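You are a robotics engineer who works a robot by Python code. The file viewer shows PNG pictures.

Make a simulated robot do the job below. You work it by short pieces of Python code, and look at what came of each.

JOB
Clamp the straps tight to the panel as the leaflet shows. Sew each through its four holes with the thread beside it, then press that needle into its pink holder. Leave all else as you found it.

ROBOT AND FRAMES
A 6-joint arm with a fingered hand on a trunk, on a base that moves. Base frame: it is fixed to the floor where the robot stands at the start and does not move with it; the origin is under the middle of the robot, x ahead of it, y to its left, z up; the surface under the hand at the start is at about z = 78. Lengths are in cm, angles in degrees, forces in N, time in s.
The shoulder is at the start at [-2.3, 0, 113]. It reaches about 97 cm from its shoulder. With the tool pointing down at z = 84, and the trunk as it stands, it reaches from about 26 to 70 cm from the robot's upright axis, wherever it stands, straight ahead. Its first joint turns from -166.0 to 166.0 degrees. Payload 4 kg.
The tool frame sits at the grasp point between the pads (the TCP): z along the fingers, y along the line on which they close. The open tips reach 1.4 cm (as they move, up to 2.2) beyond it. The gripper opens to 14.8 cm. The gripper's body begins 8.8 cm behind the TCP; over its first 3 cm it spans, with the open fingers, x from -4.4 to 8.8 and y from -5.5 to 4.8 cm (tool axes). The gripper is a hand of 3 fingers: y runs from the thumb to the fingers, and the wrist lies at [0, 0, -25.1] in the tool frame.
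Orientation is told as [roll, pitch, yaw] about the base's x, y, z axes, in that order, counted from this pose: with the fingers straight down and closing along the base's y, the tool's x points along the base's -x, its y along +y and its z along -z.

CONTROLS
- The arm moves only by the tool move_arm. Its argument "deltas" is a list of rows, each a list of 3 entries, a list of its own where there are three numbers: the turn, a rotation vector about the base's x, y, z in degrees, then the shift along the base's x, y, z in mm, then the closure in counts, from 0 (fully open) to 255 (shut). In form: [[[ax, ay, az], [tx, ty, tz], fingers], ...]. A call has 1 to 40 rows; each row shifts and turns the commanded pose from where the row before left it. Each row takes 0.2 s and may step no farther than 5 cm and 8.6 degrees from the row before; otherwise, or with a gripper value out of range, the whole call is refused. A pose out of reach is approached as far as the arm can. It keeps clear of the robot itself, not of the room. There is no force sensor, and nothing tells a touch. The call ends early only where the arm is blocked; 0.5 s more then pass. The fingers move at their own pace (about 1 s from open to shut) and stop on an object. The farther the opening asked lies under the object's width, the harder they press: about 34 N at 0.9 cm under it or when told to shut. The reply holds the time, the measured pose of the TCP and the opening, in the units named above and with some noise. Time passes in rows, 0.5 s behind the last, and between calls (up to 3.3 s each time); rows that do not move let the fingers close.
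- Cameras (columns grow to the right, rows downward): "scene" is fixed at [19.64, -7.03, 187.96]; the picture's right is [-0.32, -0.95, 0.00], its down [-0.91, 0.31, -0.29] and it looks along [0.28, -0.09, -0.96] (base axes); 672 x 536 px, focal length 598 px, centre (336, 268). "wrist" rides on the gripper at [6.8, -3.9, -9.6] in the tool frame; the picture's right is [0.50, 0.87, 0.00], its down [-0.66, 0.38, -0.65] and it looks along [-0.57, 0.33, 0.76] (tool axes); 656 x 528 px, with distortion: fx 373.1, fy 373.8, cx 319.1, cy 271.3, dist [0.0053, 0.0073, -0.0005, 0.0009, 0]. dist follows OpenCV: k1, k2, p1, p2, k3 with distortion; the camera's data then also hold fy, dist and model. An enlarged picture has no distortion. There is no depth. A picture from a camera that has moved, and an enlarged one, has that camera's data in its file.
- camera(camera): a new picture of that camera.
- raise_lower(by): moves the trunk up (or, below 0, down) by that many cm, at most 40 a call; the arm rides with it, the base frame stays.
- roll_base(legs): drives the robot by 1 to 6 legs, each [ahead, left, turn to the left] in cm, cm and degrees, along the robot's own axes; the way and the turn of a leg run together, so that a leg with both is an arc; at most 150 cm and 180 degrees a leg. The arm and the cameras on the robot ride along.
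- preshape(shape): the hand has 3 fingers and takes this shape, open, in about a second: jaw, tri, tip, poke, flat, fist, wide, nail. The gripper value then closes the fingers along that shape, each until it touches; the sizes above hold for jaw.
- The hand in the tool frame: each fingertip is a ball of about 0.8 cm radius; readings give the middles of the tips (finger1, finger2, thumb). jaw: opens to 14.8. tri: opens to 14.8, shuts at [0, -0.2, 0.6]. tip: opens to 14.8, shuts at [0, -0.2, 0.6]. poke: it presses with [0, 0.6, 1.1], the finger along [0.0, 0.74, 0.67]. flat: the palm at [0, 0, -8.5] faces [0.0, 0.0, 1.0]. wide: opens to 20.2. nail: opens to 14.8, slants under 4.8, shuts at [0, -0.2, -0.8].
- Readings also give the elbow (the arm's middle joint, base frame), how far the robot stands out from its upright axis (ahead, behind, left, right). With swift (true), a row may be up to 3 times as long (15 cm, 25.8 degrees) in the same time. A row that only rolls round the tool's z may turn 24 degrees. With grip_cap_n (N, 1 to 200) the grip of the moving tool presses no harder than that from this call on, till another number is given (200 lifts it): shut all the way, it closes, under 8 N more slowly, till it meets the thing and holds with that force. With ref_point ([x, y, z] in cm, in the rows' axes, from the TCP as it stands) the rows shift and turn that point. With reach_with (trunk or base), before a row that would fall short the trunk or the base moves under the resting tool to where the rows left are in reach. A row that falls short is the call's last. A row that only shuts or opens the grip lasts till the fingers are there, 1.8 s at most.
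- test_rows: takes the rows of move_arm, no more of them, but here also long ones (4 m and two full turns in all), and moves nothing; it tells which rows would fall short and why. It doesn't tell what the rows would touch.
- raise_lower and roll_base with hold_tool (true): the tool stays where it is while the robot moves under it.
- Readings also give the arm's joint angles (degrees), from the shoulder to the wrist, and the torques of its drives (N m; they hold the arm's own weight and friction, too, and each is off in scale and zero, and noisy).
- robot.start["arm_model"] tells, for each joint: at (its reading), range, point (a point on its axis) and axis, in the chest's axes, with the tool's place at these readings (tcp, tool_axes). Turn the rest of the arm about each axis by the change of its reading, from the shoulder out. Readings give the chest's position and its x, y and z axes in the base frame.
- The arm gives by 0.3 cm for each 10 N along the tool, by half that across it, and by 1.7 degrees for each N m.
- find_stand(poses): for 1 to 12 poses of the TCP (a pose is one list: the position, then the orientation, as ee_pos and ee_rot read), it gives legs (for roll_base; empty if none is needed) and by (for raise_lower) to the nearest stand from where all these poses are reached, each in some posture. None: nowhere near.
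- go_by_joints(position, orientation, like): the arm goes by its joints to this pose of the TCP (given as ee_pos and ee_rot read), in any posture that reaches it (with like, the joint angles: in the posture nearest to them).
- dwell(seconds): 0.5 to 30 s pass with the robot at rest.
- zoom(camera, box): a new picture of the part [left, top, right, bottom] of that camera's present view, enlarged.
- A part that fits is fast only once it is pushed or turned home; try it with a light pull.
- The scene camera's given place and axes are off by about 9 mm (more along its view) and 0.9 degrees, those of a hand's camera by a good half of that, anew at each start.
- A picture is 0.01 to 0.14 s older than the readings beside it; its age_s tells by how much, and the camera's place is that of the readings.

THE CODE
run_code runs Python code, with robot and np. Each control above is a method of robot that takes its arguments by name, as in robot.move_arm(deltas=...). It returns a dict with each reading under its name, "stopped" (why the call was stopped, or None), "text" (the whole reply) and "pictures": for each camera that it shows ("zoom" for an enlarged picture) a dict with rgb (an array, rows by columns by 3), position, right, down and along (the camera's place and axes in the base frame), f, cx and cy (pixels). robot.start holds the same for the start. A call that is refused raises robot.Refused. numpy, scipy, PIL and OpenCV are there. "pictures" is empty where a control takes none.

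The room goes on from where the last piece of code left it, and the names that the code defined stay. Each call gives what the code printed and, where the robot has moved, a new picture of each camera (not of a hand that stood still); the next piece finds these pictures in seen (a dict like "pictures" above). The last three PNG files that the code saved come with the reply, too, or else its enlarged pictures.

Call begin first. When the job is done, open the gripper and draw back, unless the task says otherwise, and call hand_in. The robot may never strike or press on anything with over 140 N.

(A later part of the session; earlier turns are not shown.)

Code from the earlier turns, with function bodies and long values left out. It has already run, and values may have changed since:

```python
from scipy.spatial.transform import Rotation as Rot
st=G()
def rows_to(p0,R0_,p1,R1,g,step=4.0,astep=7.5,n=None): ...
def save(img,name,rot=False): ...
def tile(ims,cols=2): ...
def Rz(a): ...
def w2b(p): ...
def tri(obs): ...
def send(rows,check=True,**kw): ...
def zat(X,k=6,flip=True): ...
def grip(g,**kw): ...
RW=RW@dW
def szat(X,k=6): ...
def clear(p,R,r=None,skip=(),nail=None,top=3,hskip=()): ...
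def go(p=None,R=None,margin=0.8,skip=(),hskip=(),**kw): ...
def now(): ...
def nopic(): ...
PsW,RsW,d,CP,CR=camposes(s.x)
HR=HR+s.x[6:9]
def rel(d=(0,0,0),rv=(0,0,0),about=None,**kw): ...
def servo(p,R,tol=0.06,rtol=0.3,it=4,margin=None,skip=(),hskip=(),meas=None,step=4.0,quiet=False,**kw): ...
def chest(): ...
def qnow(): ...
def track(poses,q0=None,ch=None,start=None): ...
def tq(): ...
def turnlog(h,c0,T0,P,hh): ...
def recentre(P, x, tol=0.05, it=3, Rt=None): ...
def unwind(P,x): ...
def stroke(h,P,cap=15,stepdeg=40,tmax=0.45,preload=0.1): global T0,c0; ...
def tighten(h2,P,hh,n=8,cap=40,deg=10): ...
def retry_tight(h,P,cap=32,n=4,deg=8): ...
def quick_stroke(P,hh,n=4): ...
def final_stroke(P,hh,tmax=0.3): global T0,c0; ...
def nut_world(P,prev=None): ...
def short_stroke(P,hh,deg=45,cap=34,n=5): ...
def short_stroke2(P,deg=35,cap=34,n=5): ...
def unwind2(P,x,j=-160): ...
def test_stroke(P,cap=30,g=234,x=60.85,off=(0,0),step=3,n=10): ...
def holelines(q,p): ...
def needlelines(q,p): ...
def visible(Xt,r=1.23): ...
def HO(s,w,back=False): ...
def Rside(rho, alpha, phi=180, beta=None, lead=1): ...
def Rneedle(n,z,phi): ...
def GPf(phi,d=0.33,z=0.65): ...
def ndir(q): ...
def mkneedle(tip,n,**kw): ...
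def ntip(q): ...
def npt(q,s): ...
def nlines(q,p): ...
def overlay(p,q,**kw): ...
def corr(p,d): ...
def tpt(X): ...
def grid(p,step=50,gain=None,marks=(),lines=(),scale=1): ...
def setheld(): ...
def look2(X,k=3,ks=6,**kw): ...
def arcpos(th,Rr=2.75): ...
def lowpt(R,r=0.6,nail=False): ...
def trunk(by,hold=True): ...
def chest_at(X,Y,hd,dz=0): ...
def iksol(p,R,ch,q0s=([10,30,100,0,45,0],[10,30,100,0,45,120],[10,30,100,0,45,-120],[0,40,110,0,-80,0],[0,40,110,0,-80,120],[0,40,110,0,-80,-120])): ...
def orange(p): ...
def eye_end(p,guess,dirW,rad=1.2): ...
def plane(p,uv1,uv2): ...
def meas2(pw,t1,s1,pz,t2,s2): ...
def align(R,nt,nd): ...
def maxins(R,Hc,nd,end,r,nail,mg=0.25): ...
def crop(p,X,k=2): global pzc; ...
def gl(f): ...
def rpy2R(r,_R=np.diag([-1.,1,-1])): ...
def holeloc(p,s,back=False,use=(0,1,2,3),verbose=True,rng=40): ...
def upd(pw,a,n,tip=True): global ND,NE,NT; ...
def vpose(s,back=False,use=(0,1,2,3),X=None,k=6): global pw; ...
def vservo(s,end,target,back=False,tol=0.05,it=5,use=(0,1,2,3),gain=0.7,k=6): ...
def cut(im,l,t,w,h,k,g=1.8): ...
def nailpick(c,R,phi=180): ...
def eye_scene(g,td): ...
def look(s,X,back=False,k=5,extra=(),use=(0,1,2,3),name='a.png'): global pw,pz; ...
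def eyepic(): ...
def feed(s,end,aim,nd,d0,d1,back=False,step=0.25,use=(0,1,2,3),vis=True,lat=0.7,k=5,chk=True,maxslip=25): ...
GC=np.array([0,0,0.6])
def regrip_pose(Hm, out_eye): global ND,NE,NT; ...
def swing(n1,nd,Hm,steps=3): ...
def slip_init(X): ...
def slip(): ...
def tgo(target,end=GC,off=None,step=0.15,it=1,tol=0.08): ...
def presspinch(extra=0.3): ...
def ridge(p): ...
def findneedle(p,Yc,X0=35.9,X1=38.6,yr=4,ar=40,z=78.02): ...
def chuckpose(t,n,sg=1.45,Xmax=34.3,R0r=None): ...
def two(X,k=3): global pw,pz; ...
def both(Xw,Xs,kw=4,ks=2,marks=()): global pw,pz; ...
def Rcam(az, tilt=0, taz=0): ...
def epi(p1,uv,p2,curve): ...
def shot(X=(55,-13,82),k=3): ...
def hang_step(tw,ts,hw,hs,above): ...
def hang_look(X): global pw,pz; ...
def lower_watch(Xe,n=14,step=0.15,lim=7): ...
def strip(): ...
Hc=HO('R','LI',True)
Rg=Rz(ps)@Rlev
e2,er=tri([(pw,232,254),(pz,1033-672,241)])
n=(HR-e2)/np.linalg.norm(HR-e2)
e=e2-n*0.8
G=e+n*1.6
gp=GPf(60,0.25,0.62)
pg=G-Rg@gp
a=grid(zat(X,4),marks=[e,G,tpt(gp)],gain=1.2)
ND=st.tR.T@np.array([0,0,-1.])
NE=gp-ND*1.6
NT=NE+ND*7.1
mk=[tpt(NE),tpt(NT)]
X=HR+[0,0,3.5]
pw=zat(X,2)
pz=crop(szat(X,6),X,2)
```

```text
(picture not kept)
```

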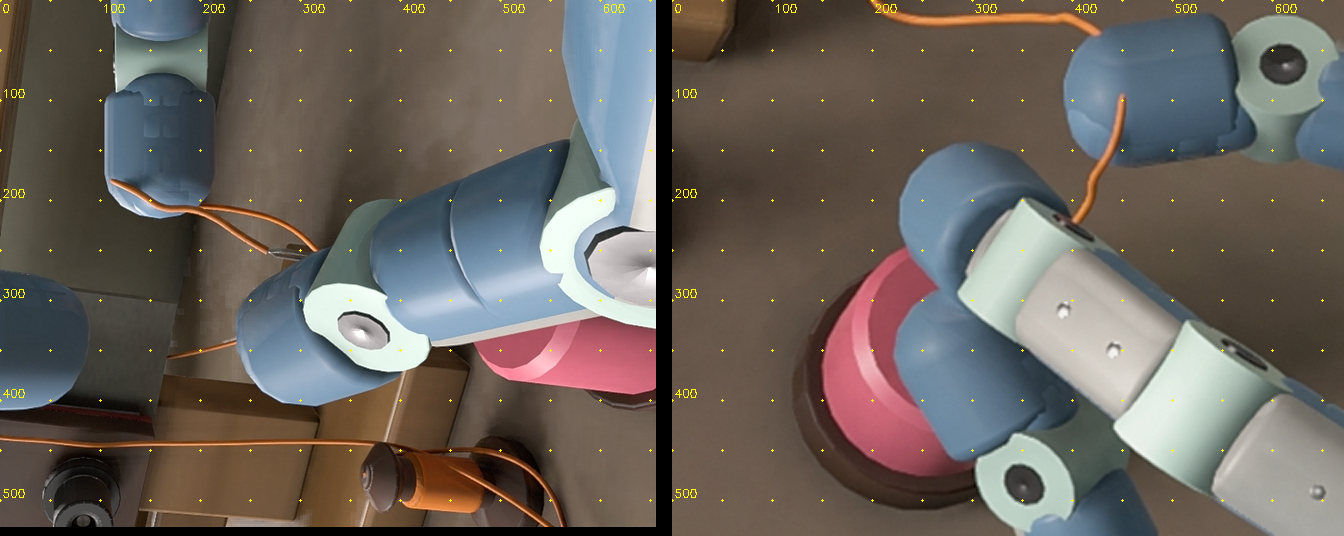

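```python
rel([0,0,-1.0],step=0.25)
for g in (185,165): grip(g,grip_cap_n=3)
robot.dwell(seconds=1); now()
X=HR+[0,0,3.5]; pw=zat(X,2); pz=crop(szat(X,6),X,2)
nopic(); save(tile([grid(pw,gain=1.2),grid(pz,gain=1.2)]),'a.png')
```

```text
at 5381 s; pictures: scene, wrist, z.png, a.png
```

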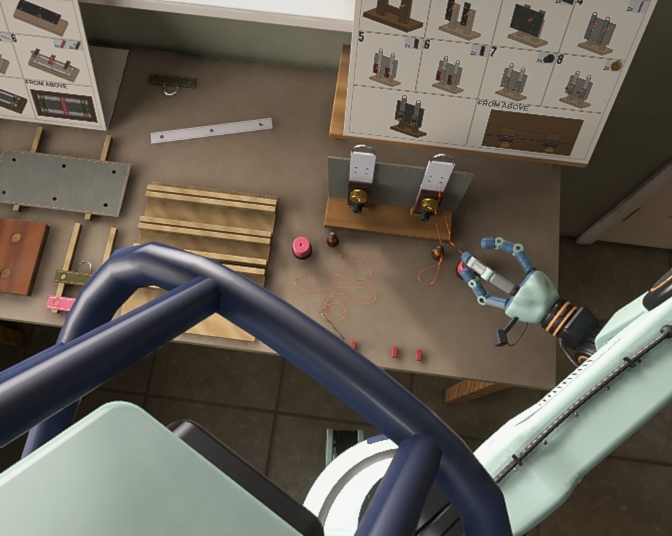

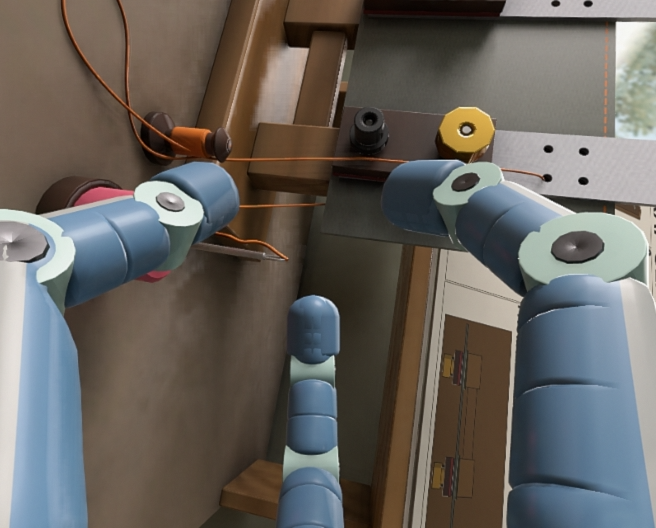

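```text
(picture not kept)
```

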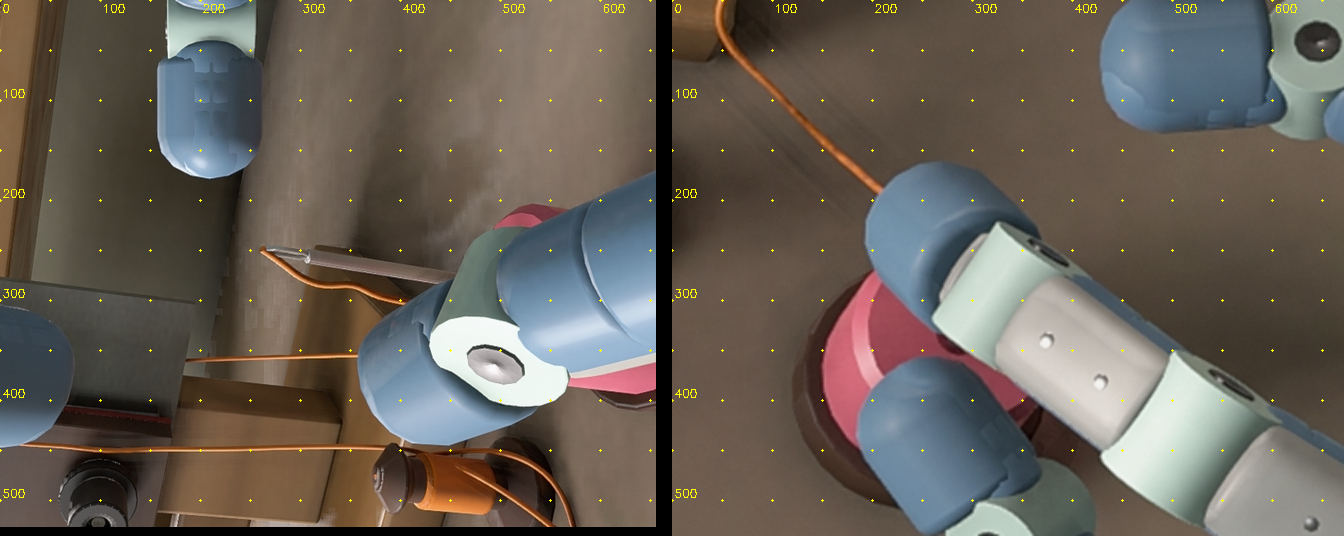

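```python
rel(-Rg[:,2]*3.5,step=1); grip(215,grip_cap_n=3)
ps=55; zt=np.array([np.cos(np.radians(ps)),np.sin(np.radians(ps)),0])
Rg=Rneedle([0,0,-1],zt,120); print((Rg@CP).round(1))
gp=GPf(300,0.33,0.65); G=np.array([55.4,-18.6,84.6]); pg=G-Rg@gp; print(clear(pg,Rg,r=1.9)); track([(pg-zt*3+[0,0,1],Rg),(pg,Rg)])
Rbk=Rneedle([-1,0,0],[0,0,-1],120)
for d in (-0.5,0,1.7,1.9):
    p=Hc+[5.5-d,0,0]-Rbk@gp; print(d,clear(p,Rbk,r=0.8),iksol(p,Rbk,chest())[:1])
go(pg-zt*3.2+[0,0,1.5],Rg,quiet=True,margin=0.3); servo(pg-zt*2.2,Rg,tol=0.1,it=2,step=1)
X=G; pw=zat(X,3.5); pz=crop(szat(X,6),X,3); mk=[G,HR]
nopic(); save(tile([grid(pw,marks=mk,gain=1.2),grid(pz,marks=mk,gain=1.2)]),'a.png')
```

```text
[-2.  -9.8  6.3]
[(0.09, 'holdR', 'f2tip'), (0.6, 'table', 'wrist'), (3.89, 'spoolR', 'f2tip')]
  q [ 49.  74. 105.  78.  94. -33.] min|j6| 83  limit margin 21  minJ2 63 err 0.01
  q [ 45.  75. 105.  82.  93. -34.] min|j6| 93  limit margin 22  minJ2 74 err 0.00
-0.5 [(0.62, 'leaflet', 'cam'), (1.97, 'PJ', 'f21'), (1.97, 'SR', 'palm')] [([-1.0, 36.0, 86.0, -0.0, 53.0, 153.0], 19)]
0 [(1.08, 'leaflet', 'cam'), (1.5, 'SR', 'palm'), (1.51, 'PJ', 'f21')] [([-1.0, 35.0, 87.0, -0.0, 52.0, 153.0], 19)]
1.7 [(0.1, 'PJ', 'f21'), (0.15, 'SR', 'palm'), (0.29, 'GR', 'f21')] [([-1.0, 33.0, 91.0, -0.0, 50.0, 153.0], 19)]
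1.9 [(-0.06, 'PJ', 'f21'), (0.06, 'SR', 'palm'), (0.14, 'GR', 'f21')] [([-1.0, 33.0, 92.0, -0.0, 50.0, 153.0], 19)]
servo 2 at [ 53.62 -20.84  84.51] err [-0.13  0.1   0.09] [ 0.07 -0.06  0.01] w 2.44
at 5395 s; pictures: scene, wrist, z.png, a.png
```

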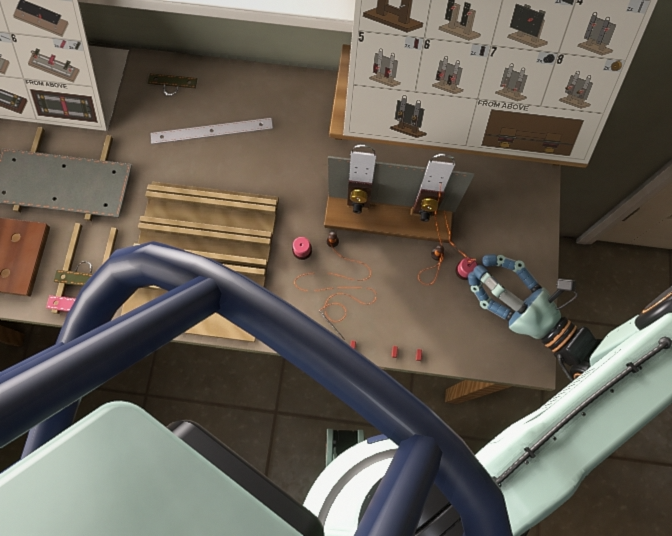

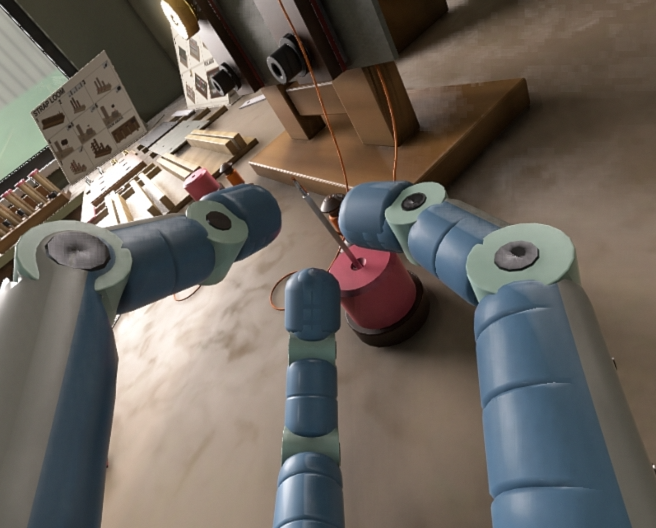

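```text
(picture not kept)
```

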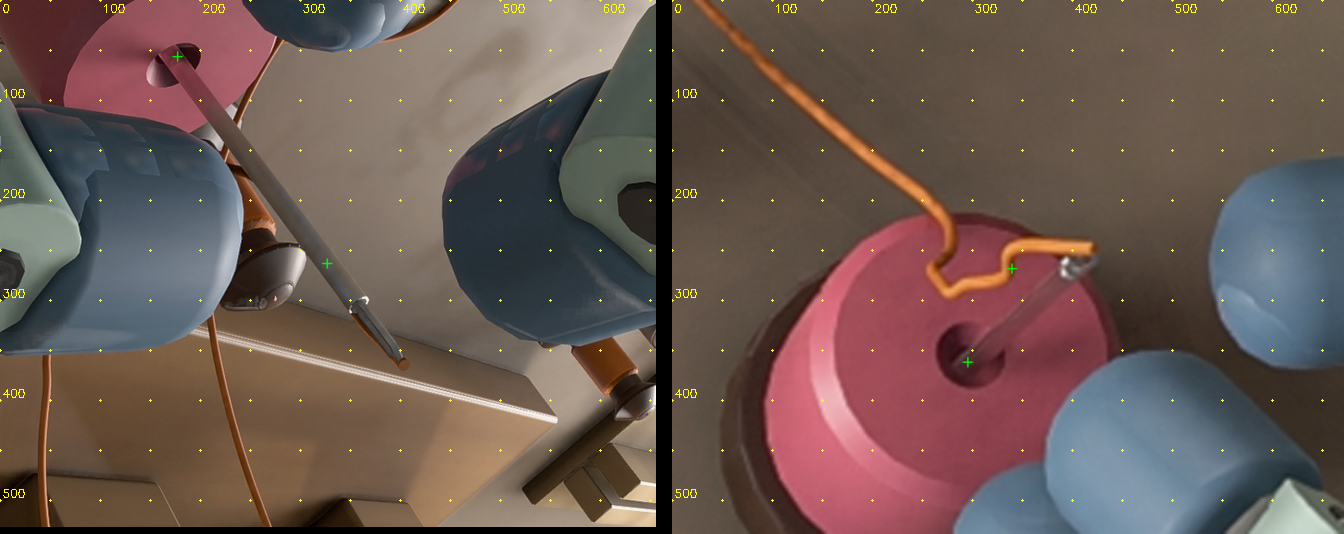

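```python
e2,er=tri([(pw,358,305),(pz,402,267)]); h,er2=tri([(pw,173,65),(pz,299,354)]); n=(h-e2)/np.linalg.norm(h-e2); print(e2.round(2),er,h.round(2),er2,n.round(3),'lean along tool z',np.degrees(np.arcsin(n@zt)))
e=e2-n*0.8; G=e+n*1.5
ps=70; zt=np.array([np.cos(np.radians(ps)),np.sin(np.radians(ps)),0]); Rg=Rneedle([0,0,-1],zt,120); pg=G-Rg@gp; print(clear(pg,Rg,r=1.65))
grip(224,grip_cap_n=6)
go(pg-zt*2.2,Rg,quiet=True,margin=0.2); servo(pg,Rg,tol=0.06,it=4,step=0.5)
X=G; pw=zat(X,5); pz=crop(szat(X,6),X,3); mk=[e2,G,tpt(gp),HR]
nopic(); save(tile([grid(pw,marks=mk,gain=1.2),grid(pz,marks=mk,gain=1.2)]),'a.png')
```

```text
[ 55.23 -19.05  85.41] [0.008, 0.008] [ 55.5  -18.89  81.45] [0.015, 0.015] [ 0.068  0.04  -0.997] lean along tool z 4.125402095621796
[(0.4, 'holdR', 'f2tip'), (1.46, 'table', 'wrist'), (4.69, 'spoolR', 'f2tip')]
servo 4 at [ 54.79 -19.61  84.69] err [-0.05  0.1   0.02] [ 0.16 -0.07  0.1 ] w 1.77
at 5407 s; pictures: scene, wrist, z.png, a.png
```

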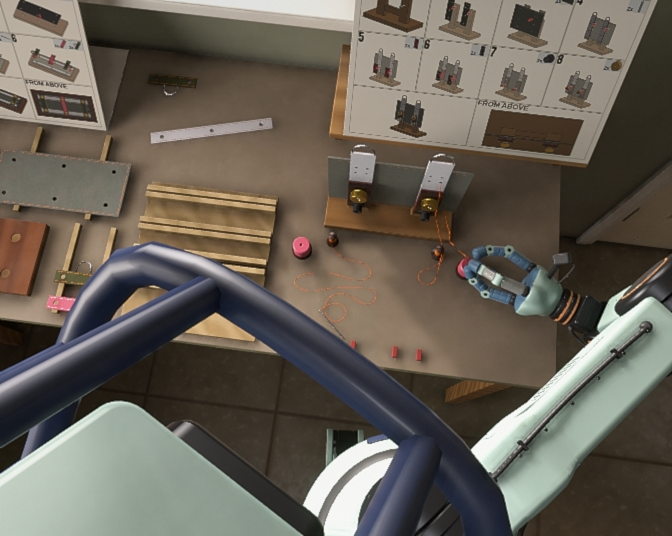

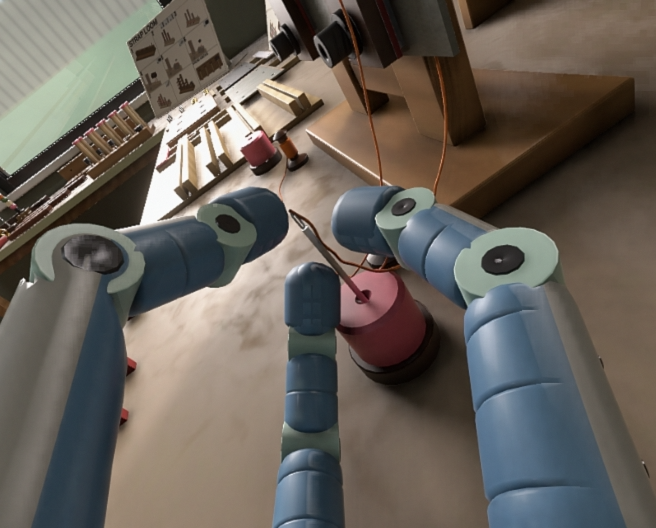

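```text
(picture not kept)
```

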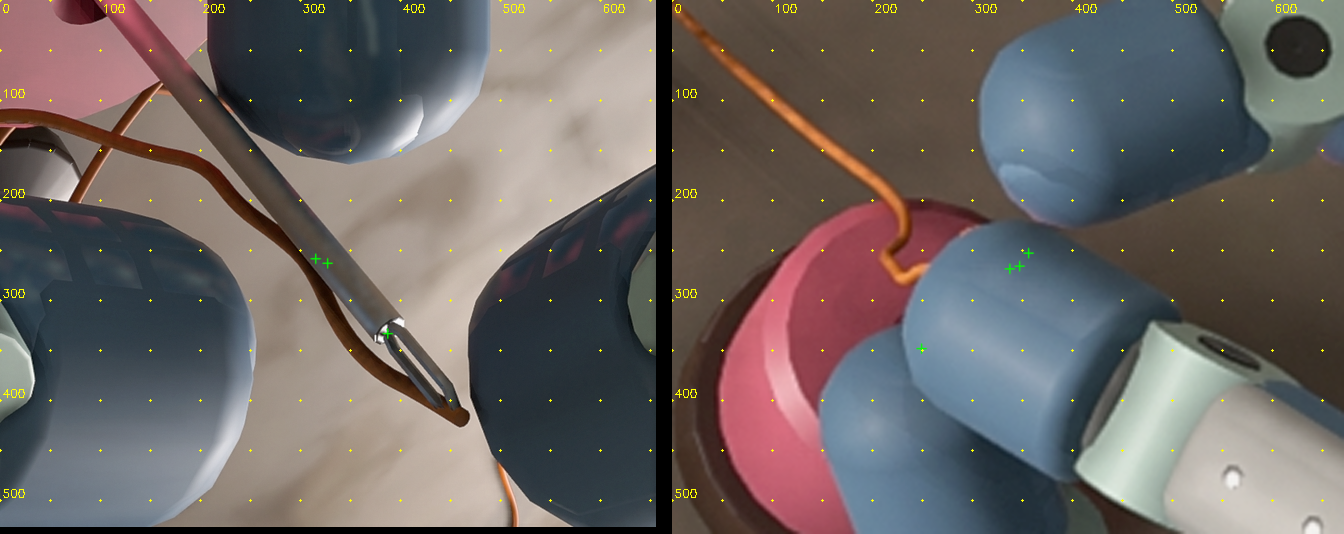

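```python
z2=zt-n*(zt@n)*0.75; Rg=Rneedle(n,z2/np.linalg.norm(z2),120); pg=G-Rg@GPf(300,0.33,0.64); print(clear(pg,Rg,r=1.65))
servo(pg,Rg,tol=0.045,it=5,step=0.3); print('G in tool',(st.tR.T@(G-st.tp)).round(2))
ims=[grid(zat(G,4),marks=[e2,G],gain=1.2)]
grip(255,grip_cap_n=6); robot.dwell(seconds=0.6); now(); print(st.tips.tolist()); ims.append(grid(zat(G-[0,0,1],3),marks=[e2,G,h],gain=1.2))
rel(-n*1.0,step=0.2); now(); print(st.tips.tolist()); ims.append(grid(zat(G-[0,0,1],3),marks=[e2-n,G-n,h],gain=1.2))
nopic(); save(tile(ims),'a.png')
```

```text
[(0.16, 'holdR', 'f21'), (0.56, 'table', 'wrist'), (4.58, 'spoolR', 'f2tip')]
servo 5 at [ 54.73 -19.6   84.58] err [0.02 0.09 0.08] [0.07 0.1  0.12] w 1.77
G in tool [0.32 0.09 0.74]
[[0.63, 0.28, 0.52], [-0.57, 0.35, 0.5], [-0.03, -0.71, 0.45]]
[[0.45, 0.3, 0.45], [-0.58, 0.37, 0.61], [-0.08, -0.65, 0.59]]
at 5423 s; pictures: scene, wrist, z.png, a.png
```

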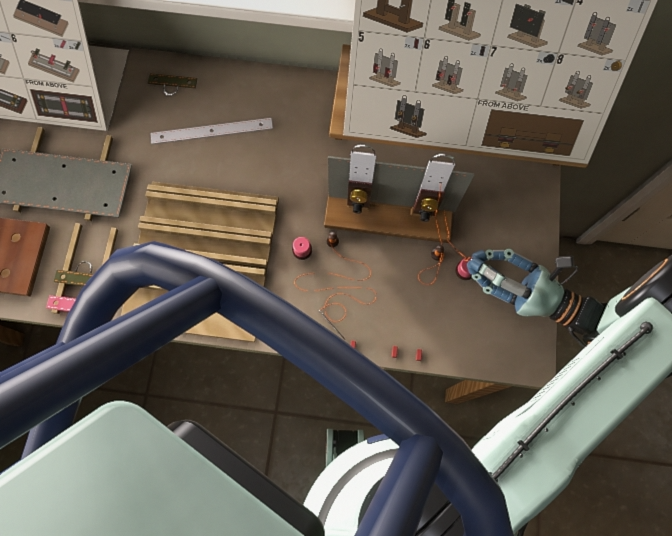

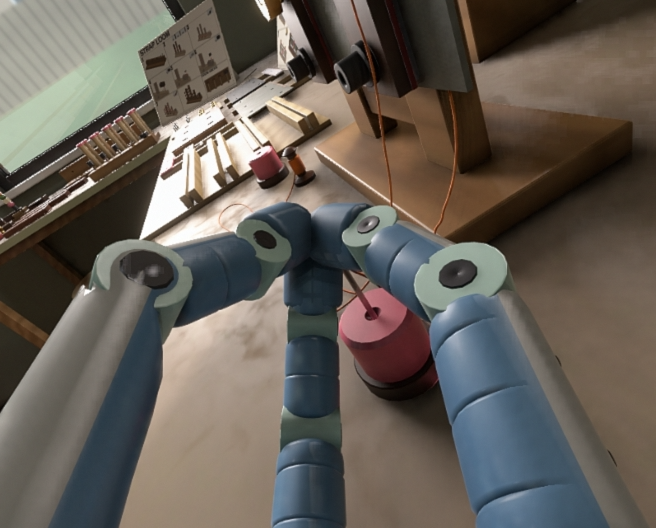

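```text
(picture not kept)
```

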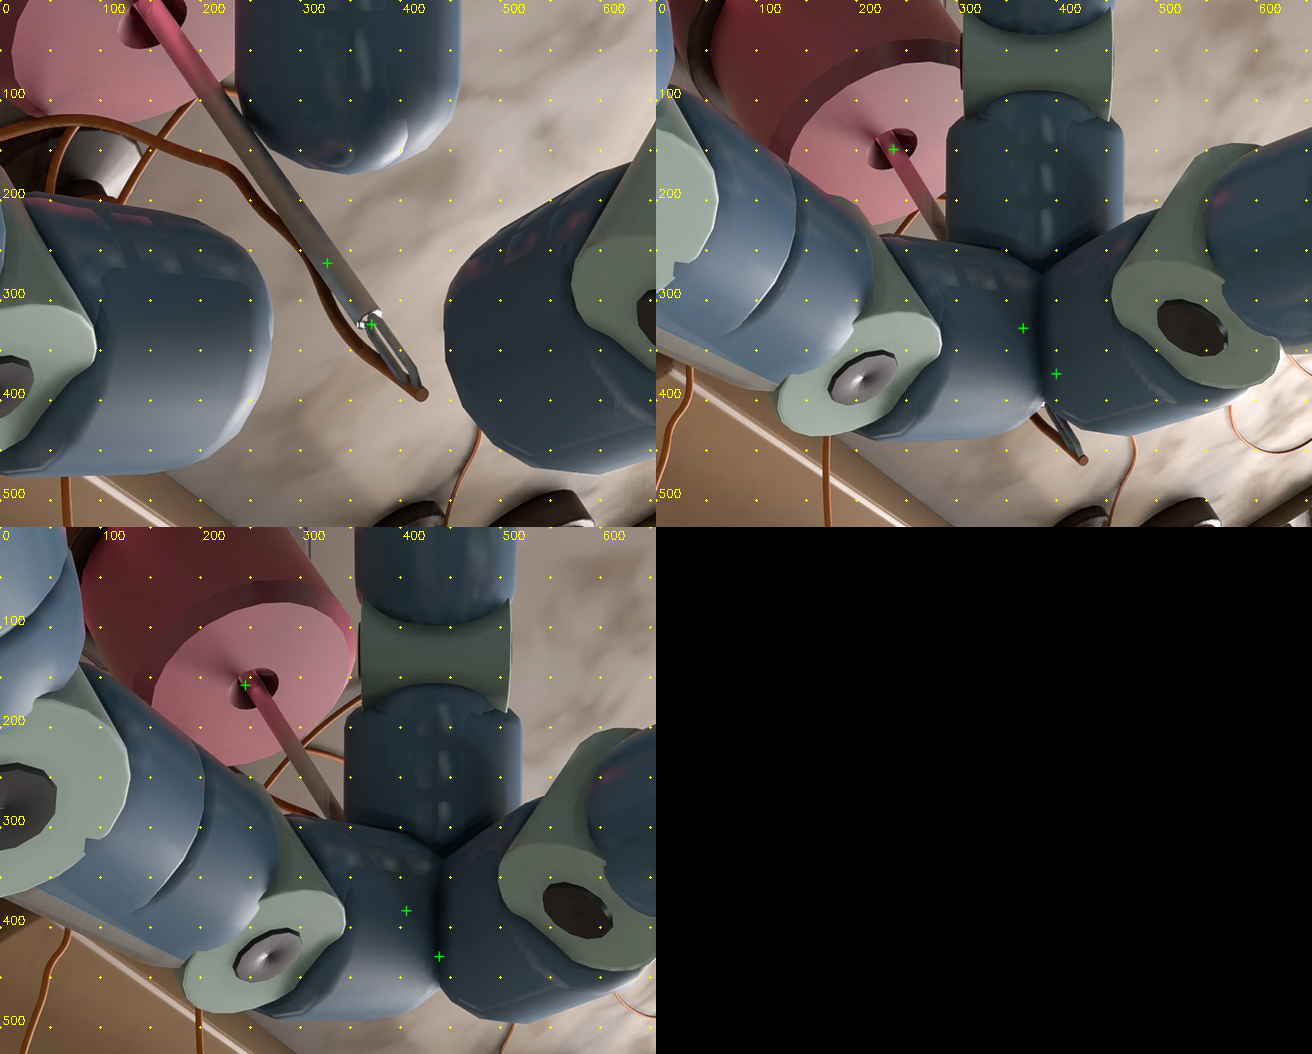

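```python
grip(222,grip_cap_n=2); robot.dwell(seconds=0.5); rel(n*1.0-zt*1.6,step=0.3); robot.dwell(seconds=1); now()
X=G; pw=zat(X,3.5); pz=crop(szat(X,6),X,3); mk=[G,HR]
nopic(); save(tile([grid(pw,marks=mk,gain=1.2),grid(pz,marks=mk,gain=1.2)]),'a.png'); print(st.tips.tolist())
```

```text
[[1.61, 0.82, 0.53], [-1.57, 0.92, 0.59], [0.05, -1.71, 0.59]]
at 5432 s; pictures: scene, wrist, z.png, a.png
```

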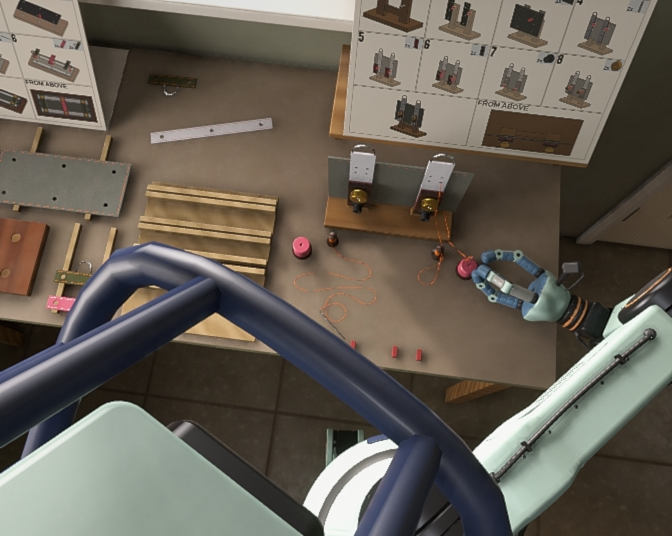

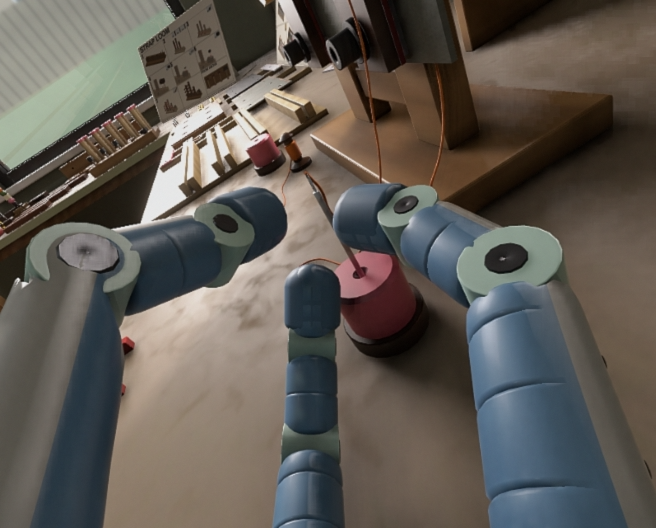

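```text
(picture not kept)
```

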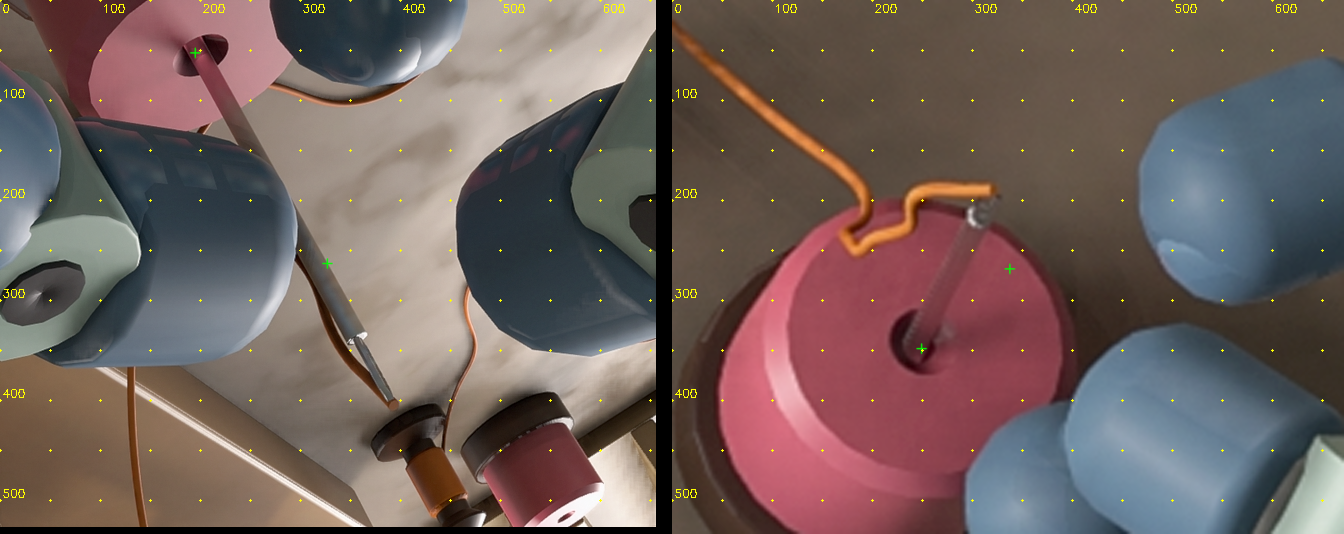

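```python
e2,er=tri([(pw,357,338),(pz,979-672,215)]); h,er2=tri([(pw,200,55),(pz,923-672,342)]); n=(h-e2)/np.linalg.norm(h-e2); print(e2.round(2),er,h.round(2),er2,n.round(3),'lean along tool z',np.degrees(np.arcsin(n@zt)))
def balls(p,r=0.8):
    L=[]
    for t in st.tips:
        c=tpt(t); d=c-p['position']; d/=np.linalg.norm(d); u=np.cross(d,[0.3,0.5,0.8]); u/=np.linalg.norm(u); v=np.cross(d,u)
        L.append(np.array([c+r*(np.cos(a)*u+np.sin(a)*v) for a in np.linspace(0,2*np.pi,40)]))
    return L
pz2=crop(szat(tpt(GC),6),tpt(GC),2)
nopic(); save(tile([grid(pw,lines=balls(pw),gain=1.2),grid(pz2,lines=balls(pz2),gain=1.2)]),'a.png')
```

```text
[ 55.49 -18.54  85.41] [0.062, 0.062] [ 55.42 -18.87  81.47] [0.039, 0.039] [-0.018 -0.082 -0.996] lean along tool z -4.7805499804499965
at 5436 s; pictures: z.png, a.png
```

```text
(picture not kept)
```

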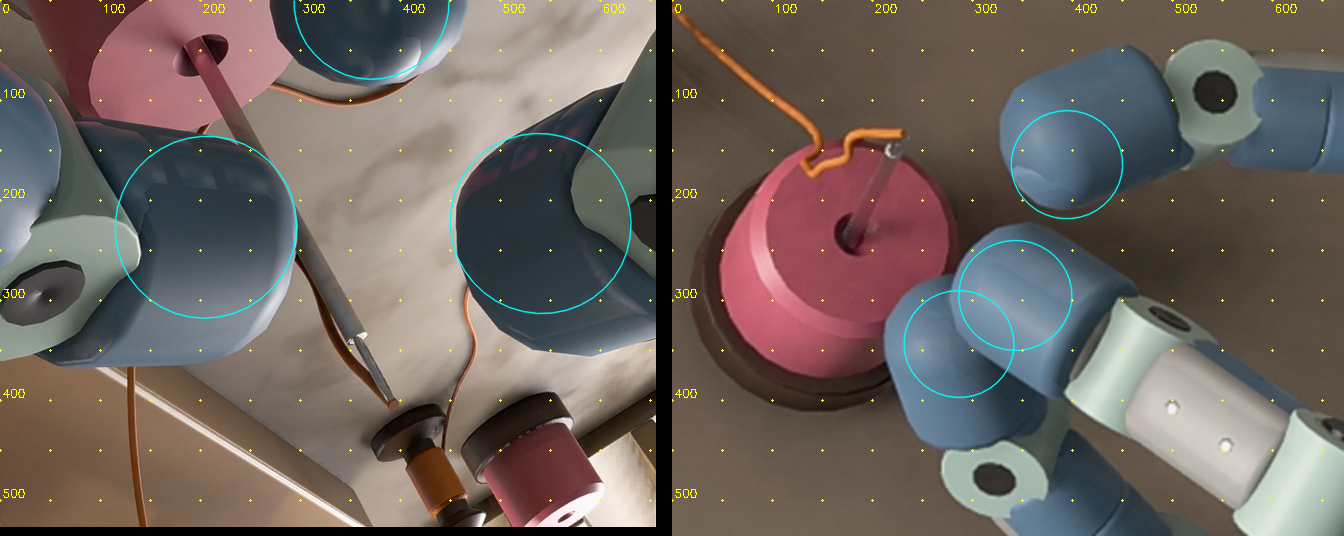

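```python
def cross_at(e2,n,zt,phi,zg=0.6,d=0.27,s=1.5):
    e=e2-n*0.8; G=e+n*s; z2=zt-n*(zt@n); z2/=np.linalg.norm(z2); R_=Rneedle(n,z2,phi); g_=GPf({120:300,180:180,240:60,300:300,0:180,60:60}[phi],d,zg); return G,R_,g_
G,Rg,gp=cross_at(e2,n,zt,120,zg=0.6); pg=G-Rg@gp; print(clear(pg,Rg,r=1.75))
servo(pg,Rg,tol=0.04,it=6,step=0.5); print('G in tool',(st.tR.T@(G-st.tp)).round(2))
ims=[grid(zat(G,4),marks=[e2,G],gain=1.2)]
grip(246,grip_cap_n=2); robot.dwell(seconds=0.6); now(); print(st.tips.tolist(),st.last['grip_width']); ims.append(grid(zat(G,4),marks=[e2,G,h],gain=1.2))
nopic(); save(tile(ims),'a.png')
```

```text
[(0.37, 'holdR', 'f2tip'), (2.11, 'table', 'f21'), (4.31, 'spoolR', 'f2tip')]
servo 6 at [ 54.99 -18.99  84.75] err [ 0.02 -0.08  0.01] [-0.13 -0.   -0.06] w 2.02
G in tool [0.28 0.16 0.54]
[[0.8, 0.49, 0.57], [-0.86, 0.5, 0.49], [-0.07, -1.07, 0.48]] 0.75
at 5451 s; pictures: scene, wrist, z.png, a.png
```

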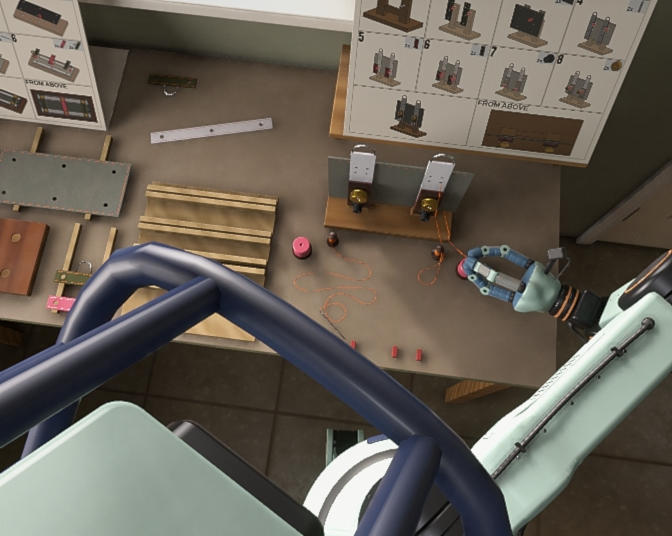

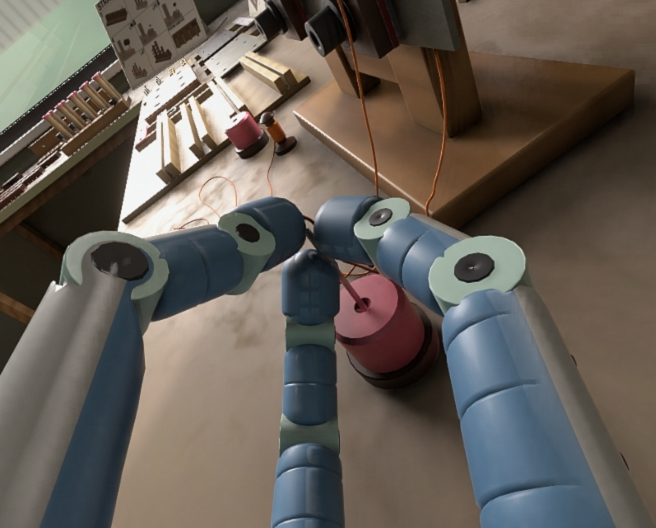

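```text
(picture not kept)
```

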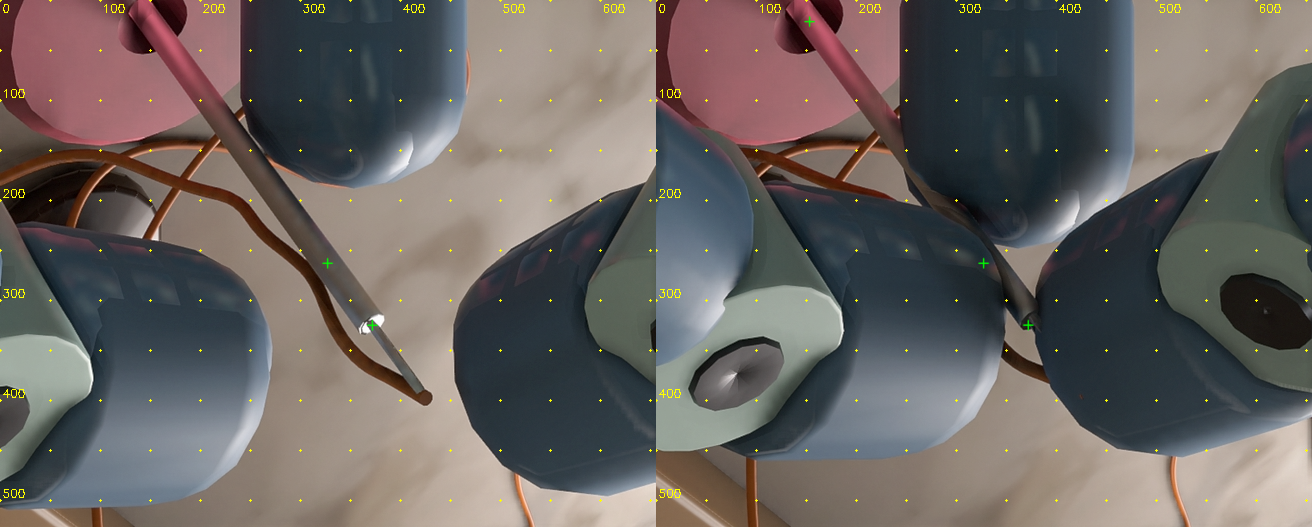

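```python
NE=st.tR.T@(e2-n*0.8-st.tp); ND=st.tR.T@n; NT=NE+ND*7.1
Xb=NE+ND*0.8
ims=[]
rel(-n*0.8,step=0.15); now(); ims.append(grid(zat(tpt(gp+ND*1.0),3),marks=[tpt(Xb),tpt(NT)],gain=1.2)); print(st.tips.tolist())
rel(-n*2.2,step=0.2); now(); ims.append(grid(zat(tpt(gp+ND*2.0),2.2),marks=[tpt(Xb),tpt(NT)],gain=1.2)); print(st.tips.tolist())
nopic(); save(tile(ims),'a.png')
```

```text
[[0.78, 0.52, 0.59], [-0.96, 0.56, 0.66], [-0.07, -1.07, 0.48]]
[[0.85, 0.52, 0.58], [-0.86, 0.54, 0.49], [-0.07, -1.07, 0.48]]
at 5460 s; pictures: scene, wrist, z.png, a.png
```

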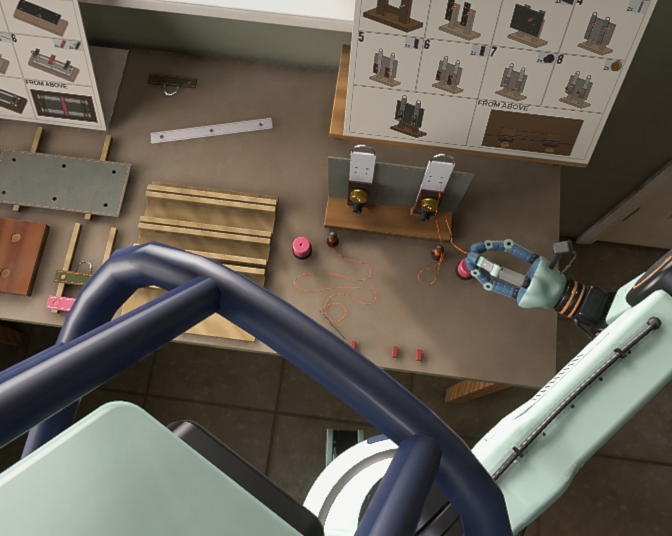

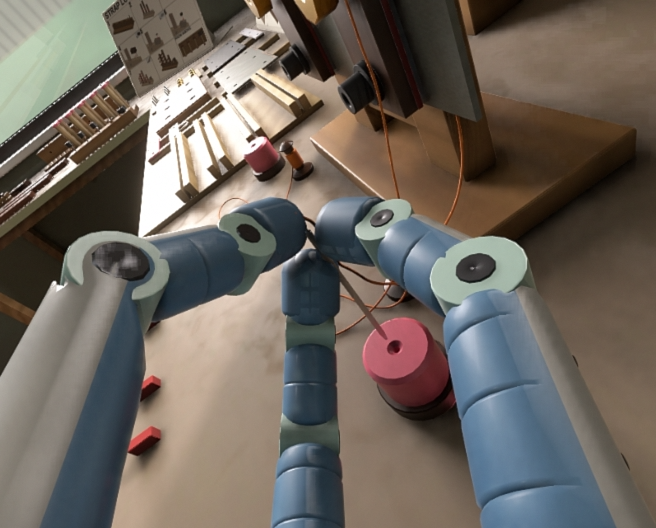

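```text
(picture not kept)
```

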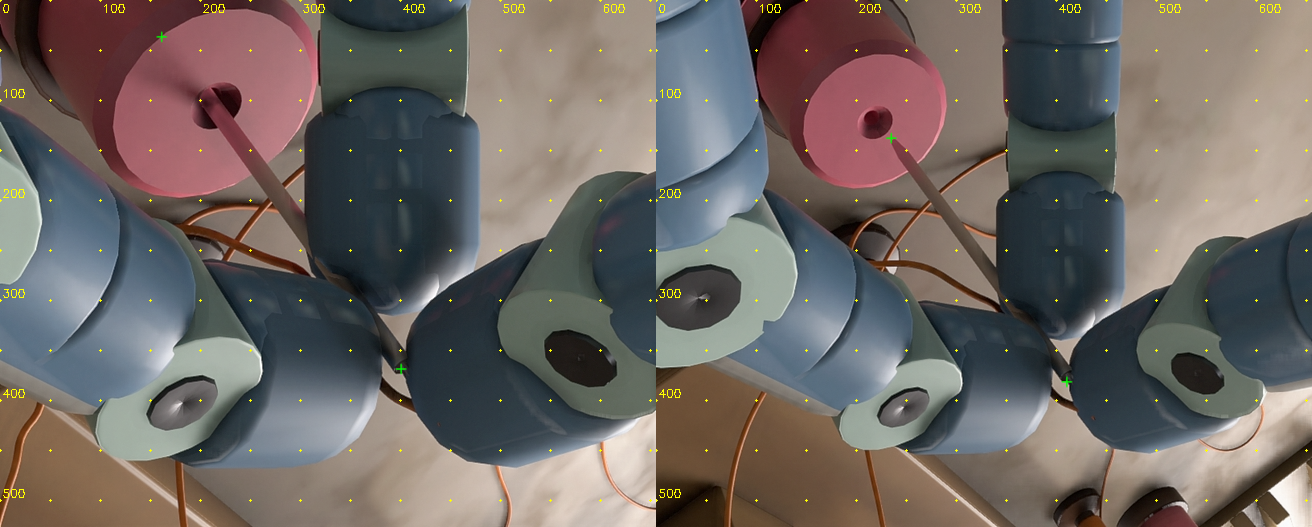

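```python
setheld()
Rbk=align(Rneedle([-1,0,0],[0,0,-1],120),ND,np.array([-1.,0,0])); print(Rbk.round(2))
ax=np.cross([0,0,1.],zt)
def rv(a,deg): return Rot.from_rotvec(np.array(a,float)/np.linalg.norm(a)*np.radians(deg)).as_matrix()
P=[([56,-23,91],Rg),([58,-26,98],rv(ax,40)@Rg),([62,-26,103],Rz(35)@Rbk),([69,-22,103],Rbk)]
track(P)
for p,R_ in P: go(p,R_,quiet=True,step=0.8,astep=3)
now(); X=tpt(NT-ND*1.5); pw=zat(X,3); pz=crop(szat(X,6),X,2); mk=[tpt(Xb),tpt(NT)]
nopic(); save(tile([grid(pw,marks=mk,gain=1.2),grid(pz,marks=mk,gain=1.2)]),'a.png'); print(st.tips.tolist(),qnow())
```

```text
[[ 0.5  -0.87  0.  ]
 [-0.87 -0.5  -0.  ]
 [ 0.   -0.   -1.  ]]
  q [ 46.  65.  95.  67.  95. -18.] min|j6| 93  limit margin 20  minJ2 65 err 0.00
  q [ 41.  36. 105.  51.  66.   5.] min|j6| 66  limit margin 25  minJ2 36 err 0.00
  q [19. 24. 99.  2. 52. 96.] min|j6| 47  limit margin 39  minJ2 23 err 0.00
  q [ 13.  32.  85.   2.  58. 138.] min|j6| 53  limit margin 34  minJ2 25 err 0.00
[[0.95, 0.49, 0.58], [-0.91, 0.35, 0.44], [0.0, -1.05, 0.46]] [ 13.7  31.5  85.4   1.4  57.7 137.6]
at 5477 s; pictures: scene, wrist, z.png, a.png
```

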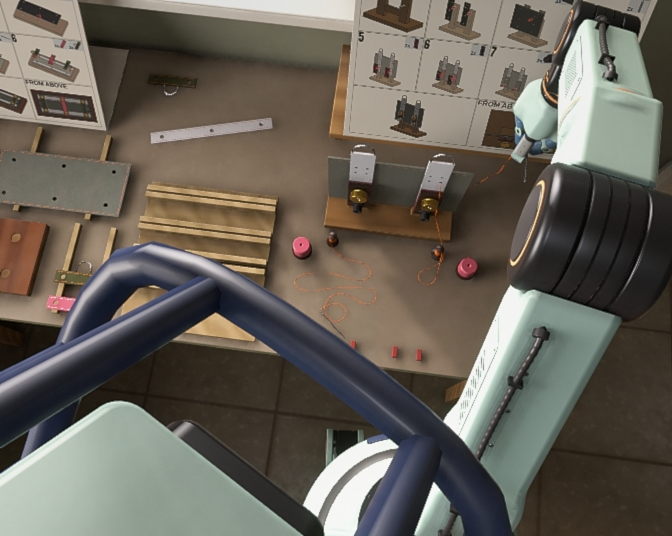

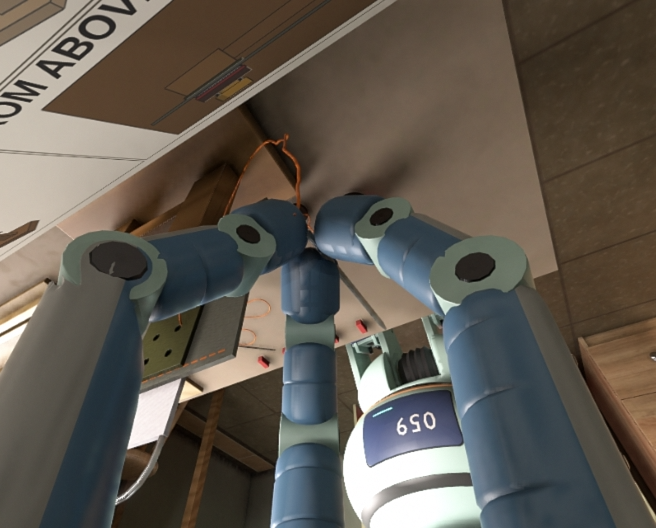

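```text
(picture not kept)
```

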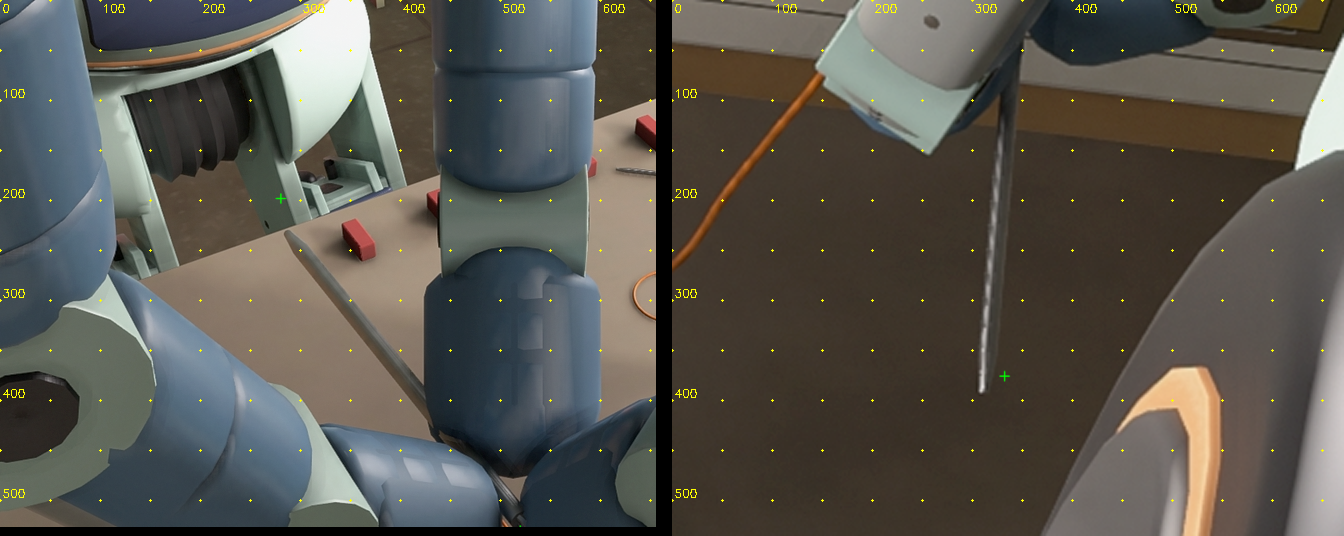

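```python
a,n=meas2(pw,(287,232),(420,393),pz,(309,393),(338,100)); upd(pw,a,n); print(NT,NE,ND); Xb=NE+ND*0.8
now(); X=tpt(NT-ND*1.5); pw=zat(X,3); pz=crop(szat(X,6),X,2); mk=[tpt(Xb),tpt(NT)]
nopic(); save(tile([grid(pw,marks=mk,gain=1.2),grid(pz,marks=mk,gain=1.2)]),'a.png'); print(st.tips.tolist())
```

```text
end [ 63.235 -22.478 101.811] [0.047, 0.047] dir [-0.988  0.007 -0.154] | tool [-2.57  4.97  1.14] [-0.501  0.852  0.152]
[-2.568  4.974  1.143] [ 0.987 -1.077  0.066] [-0.501  0.852  0.152]
[[0.88, 0.54, 0.5], [-0.92, 0.44, 0.51], [0.06, -1.1, 0.49]]
at 5481 s; pictures: scene, wrist, z.png, a.png
```

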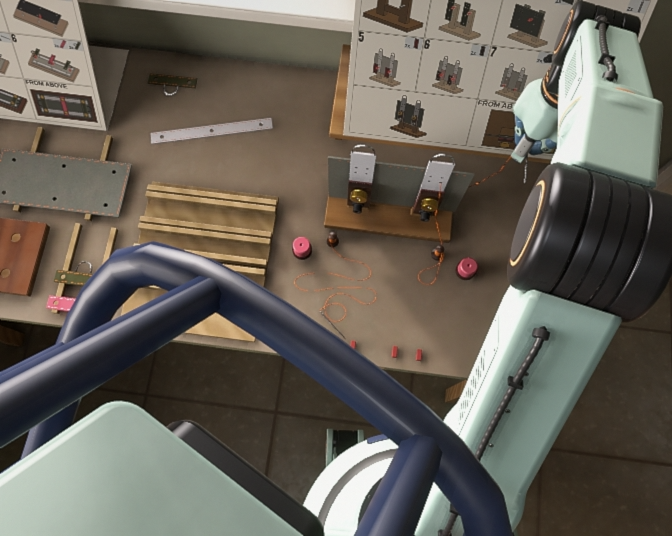

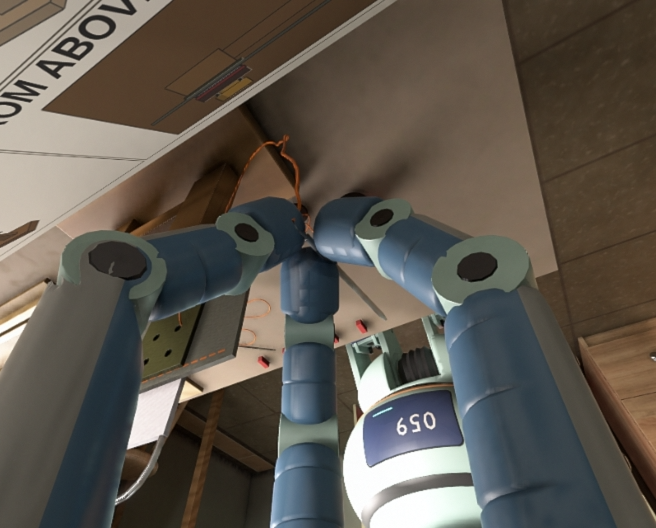

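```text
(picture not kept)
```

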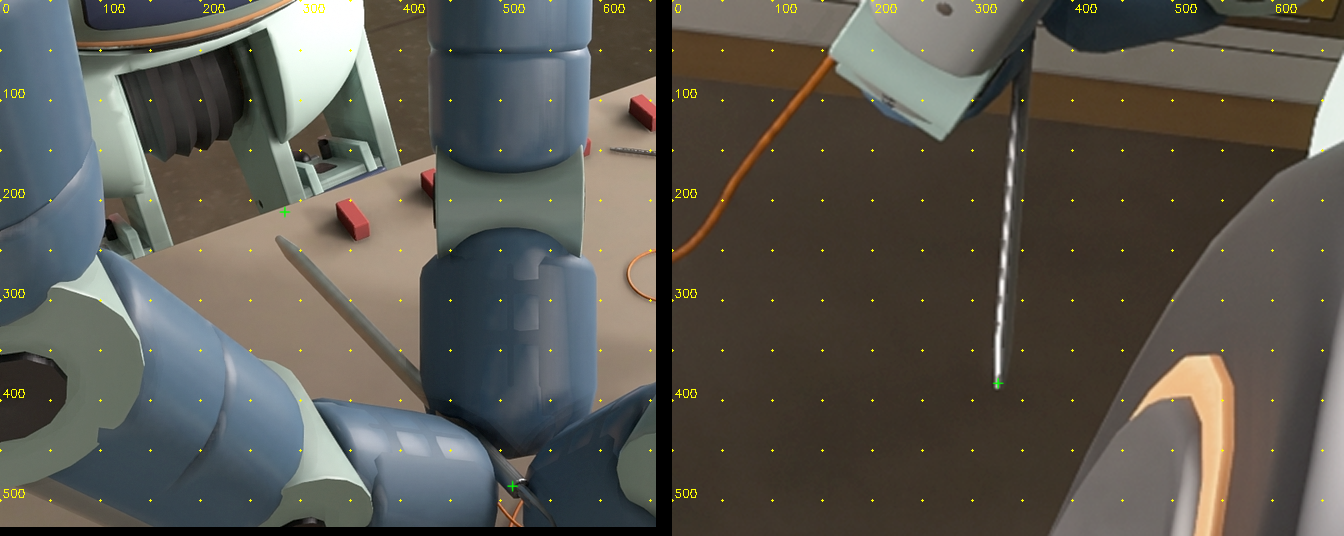

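```python
st.held=None
rows=[]; p0,R0_=st.p.copy(),st.R.copy()
Rv_=rv(ax,18)@Rg
for p,R_ in (([64,-26,102],Rz(35)@rv([0,1,0],-25)@Rbk),([58,-25,96],Rv_)):
    r_=rows_to(p0,R0_,w2b(np.array(p,float)),RW@R_,st.g,3.0,8.0,None); rows+=r_; p0,R0_=w2b(np.array(p,float)),RW@R_
print(len(rows)); send(rows); now()
X=tpt(NT-ND*1.5); pw=zat(X,2.2); pz=crop(szat(X,6),X,2); mk=[tpt(Xb),tpt(NT)]
nopic(); save(tile([grid(pw,marks=mk,gain=1.2),grid(pz,marks=mk,gain=1.2)]),'a.png'); print(st.tips.tolist())
```

```text
13
[[0.86, 0.33, 0.66], [-0.85, 0.42, 0.28], [0.06, -1.1, 0.49]]
at 5489 s; pictures: scene, wrist, z.png, a.png
```

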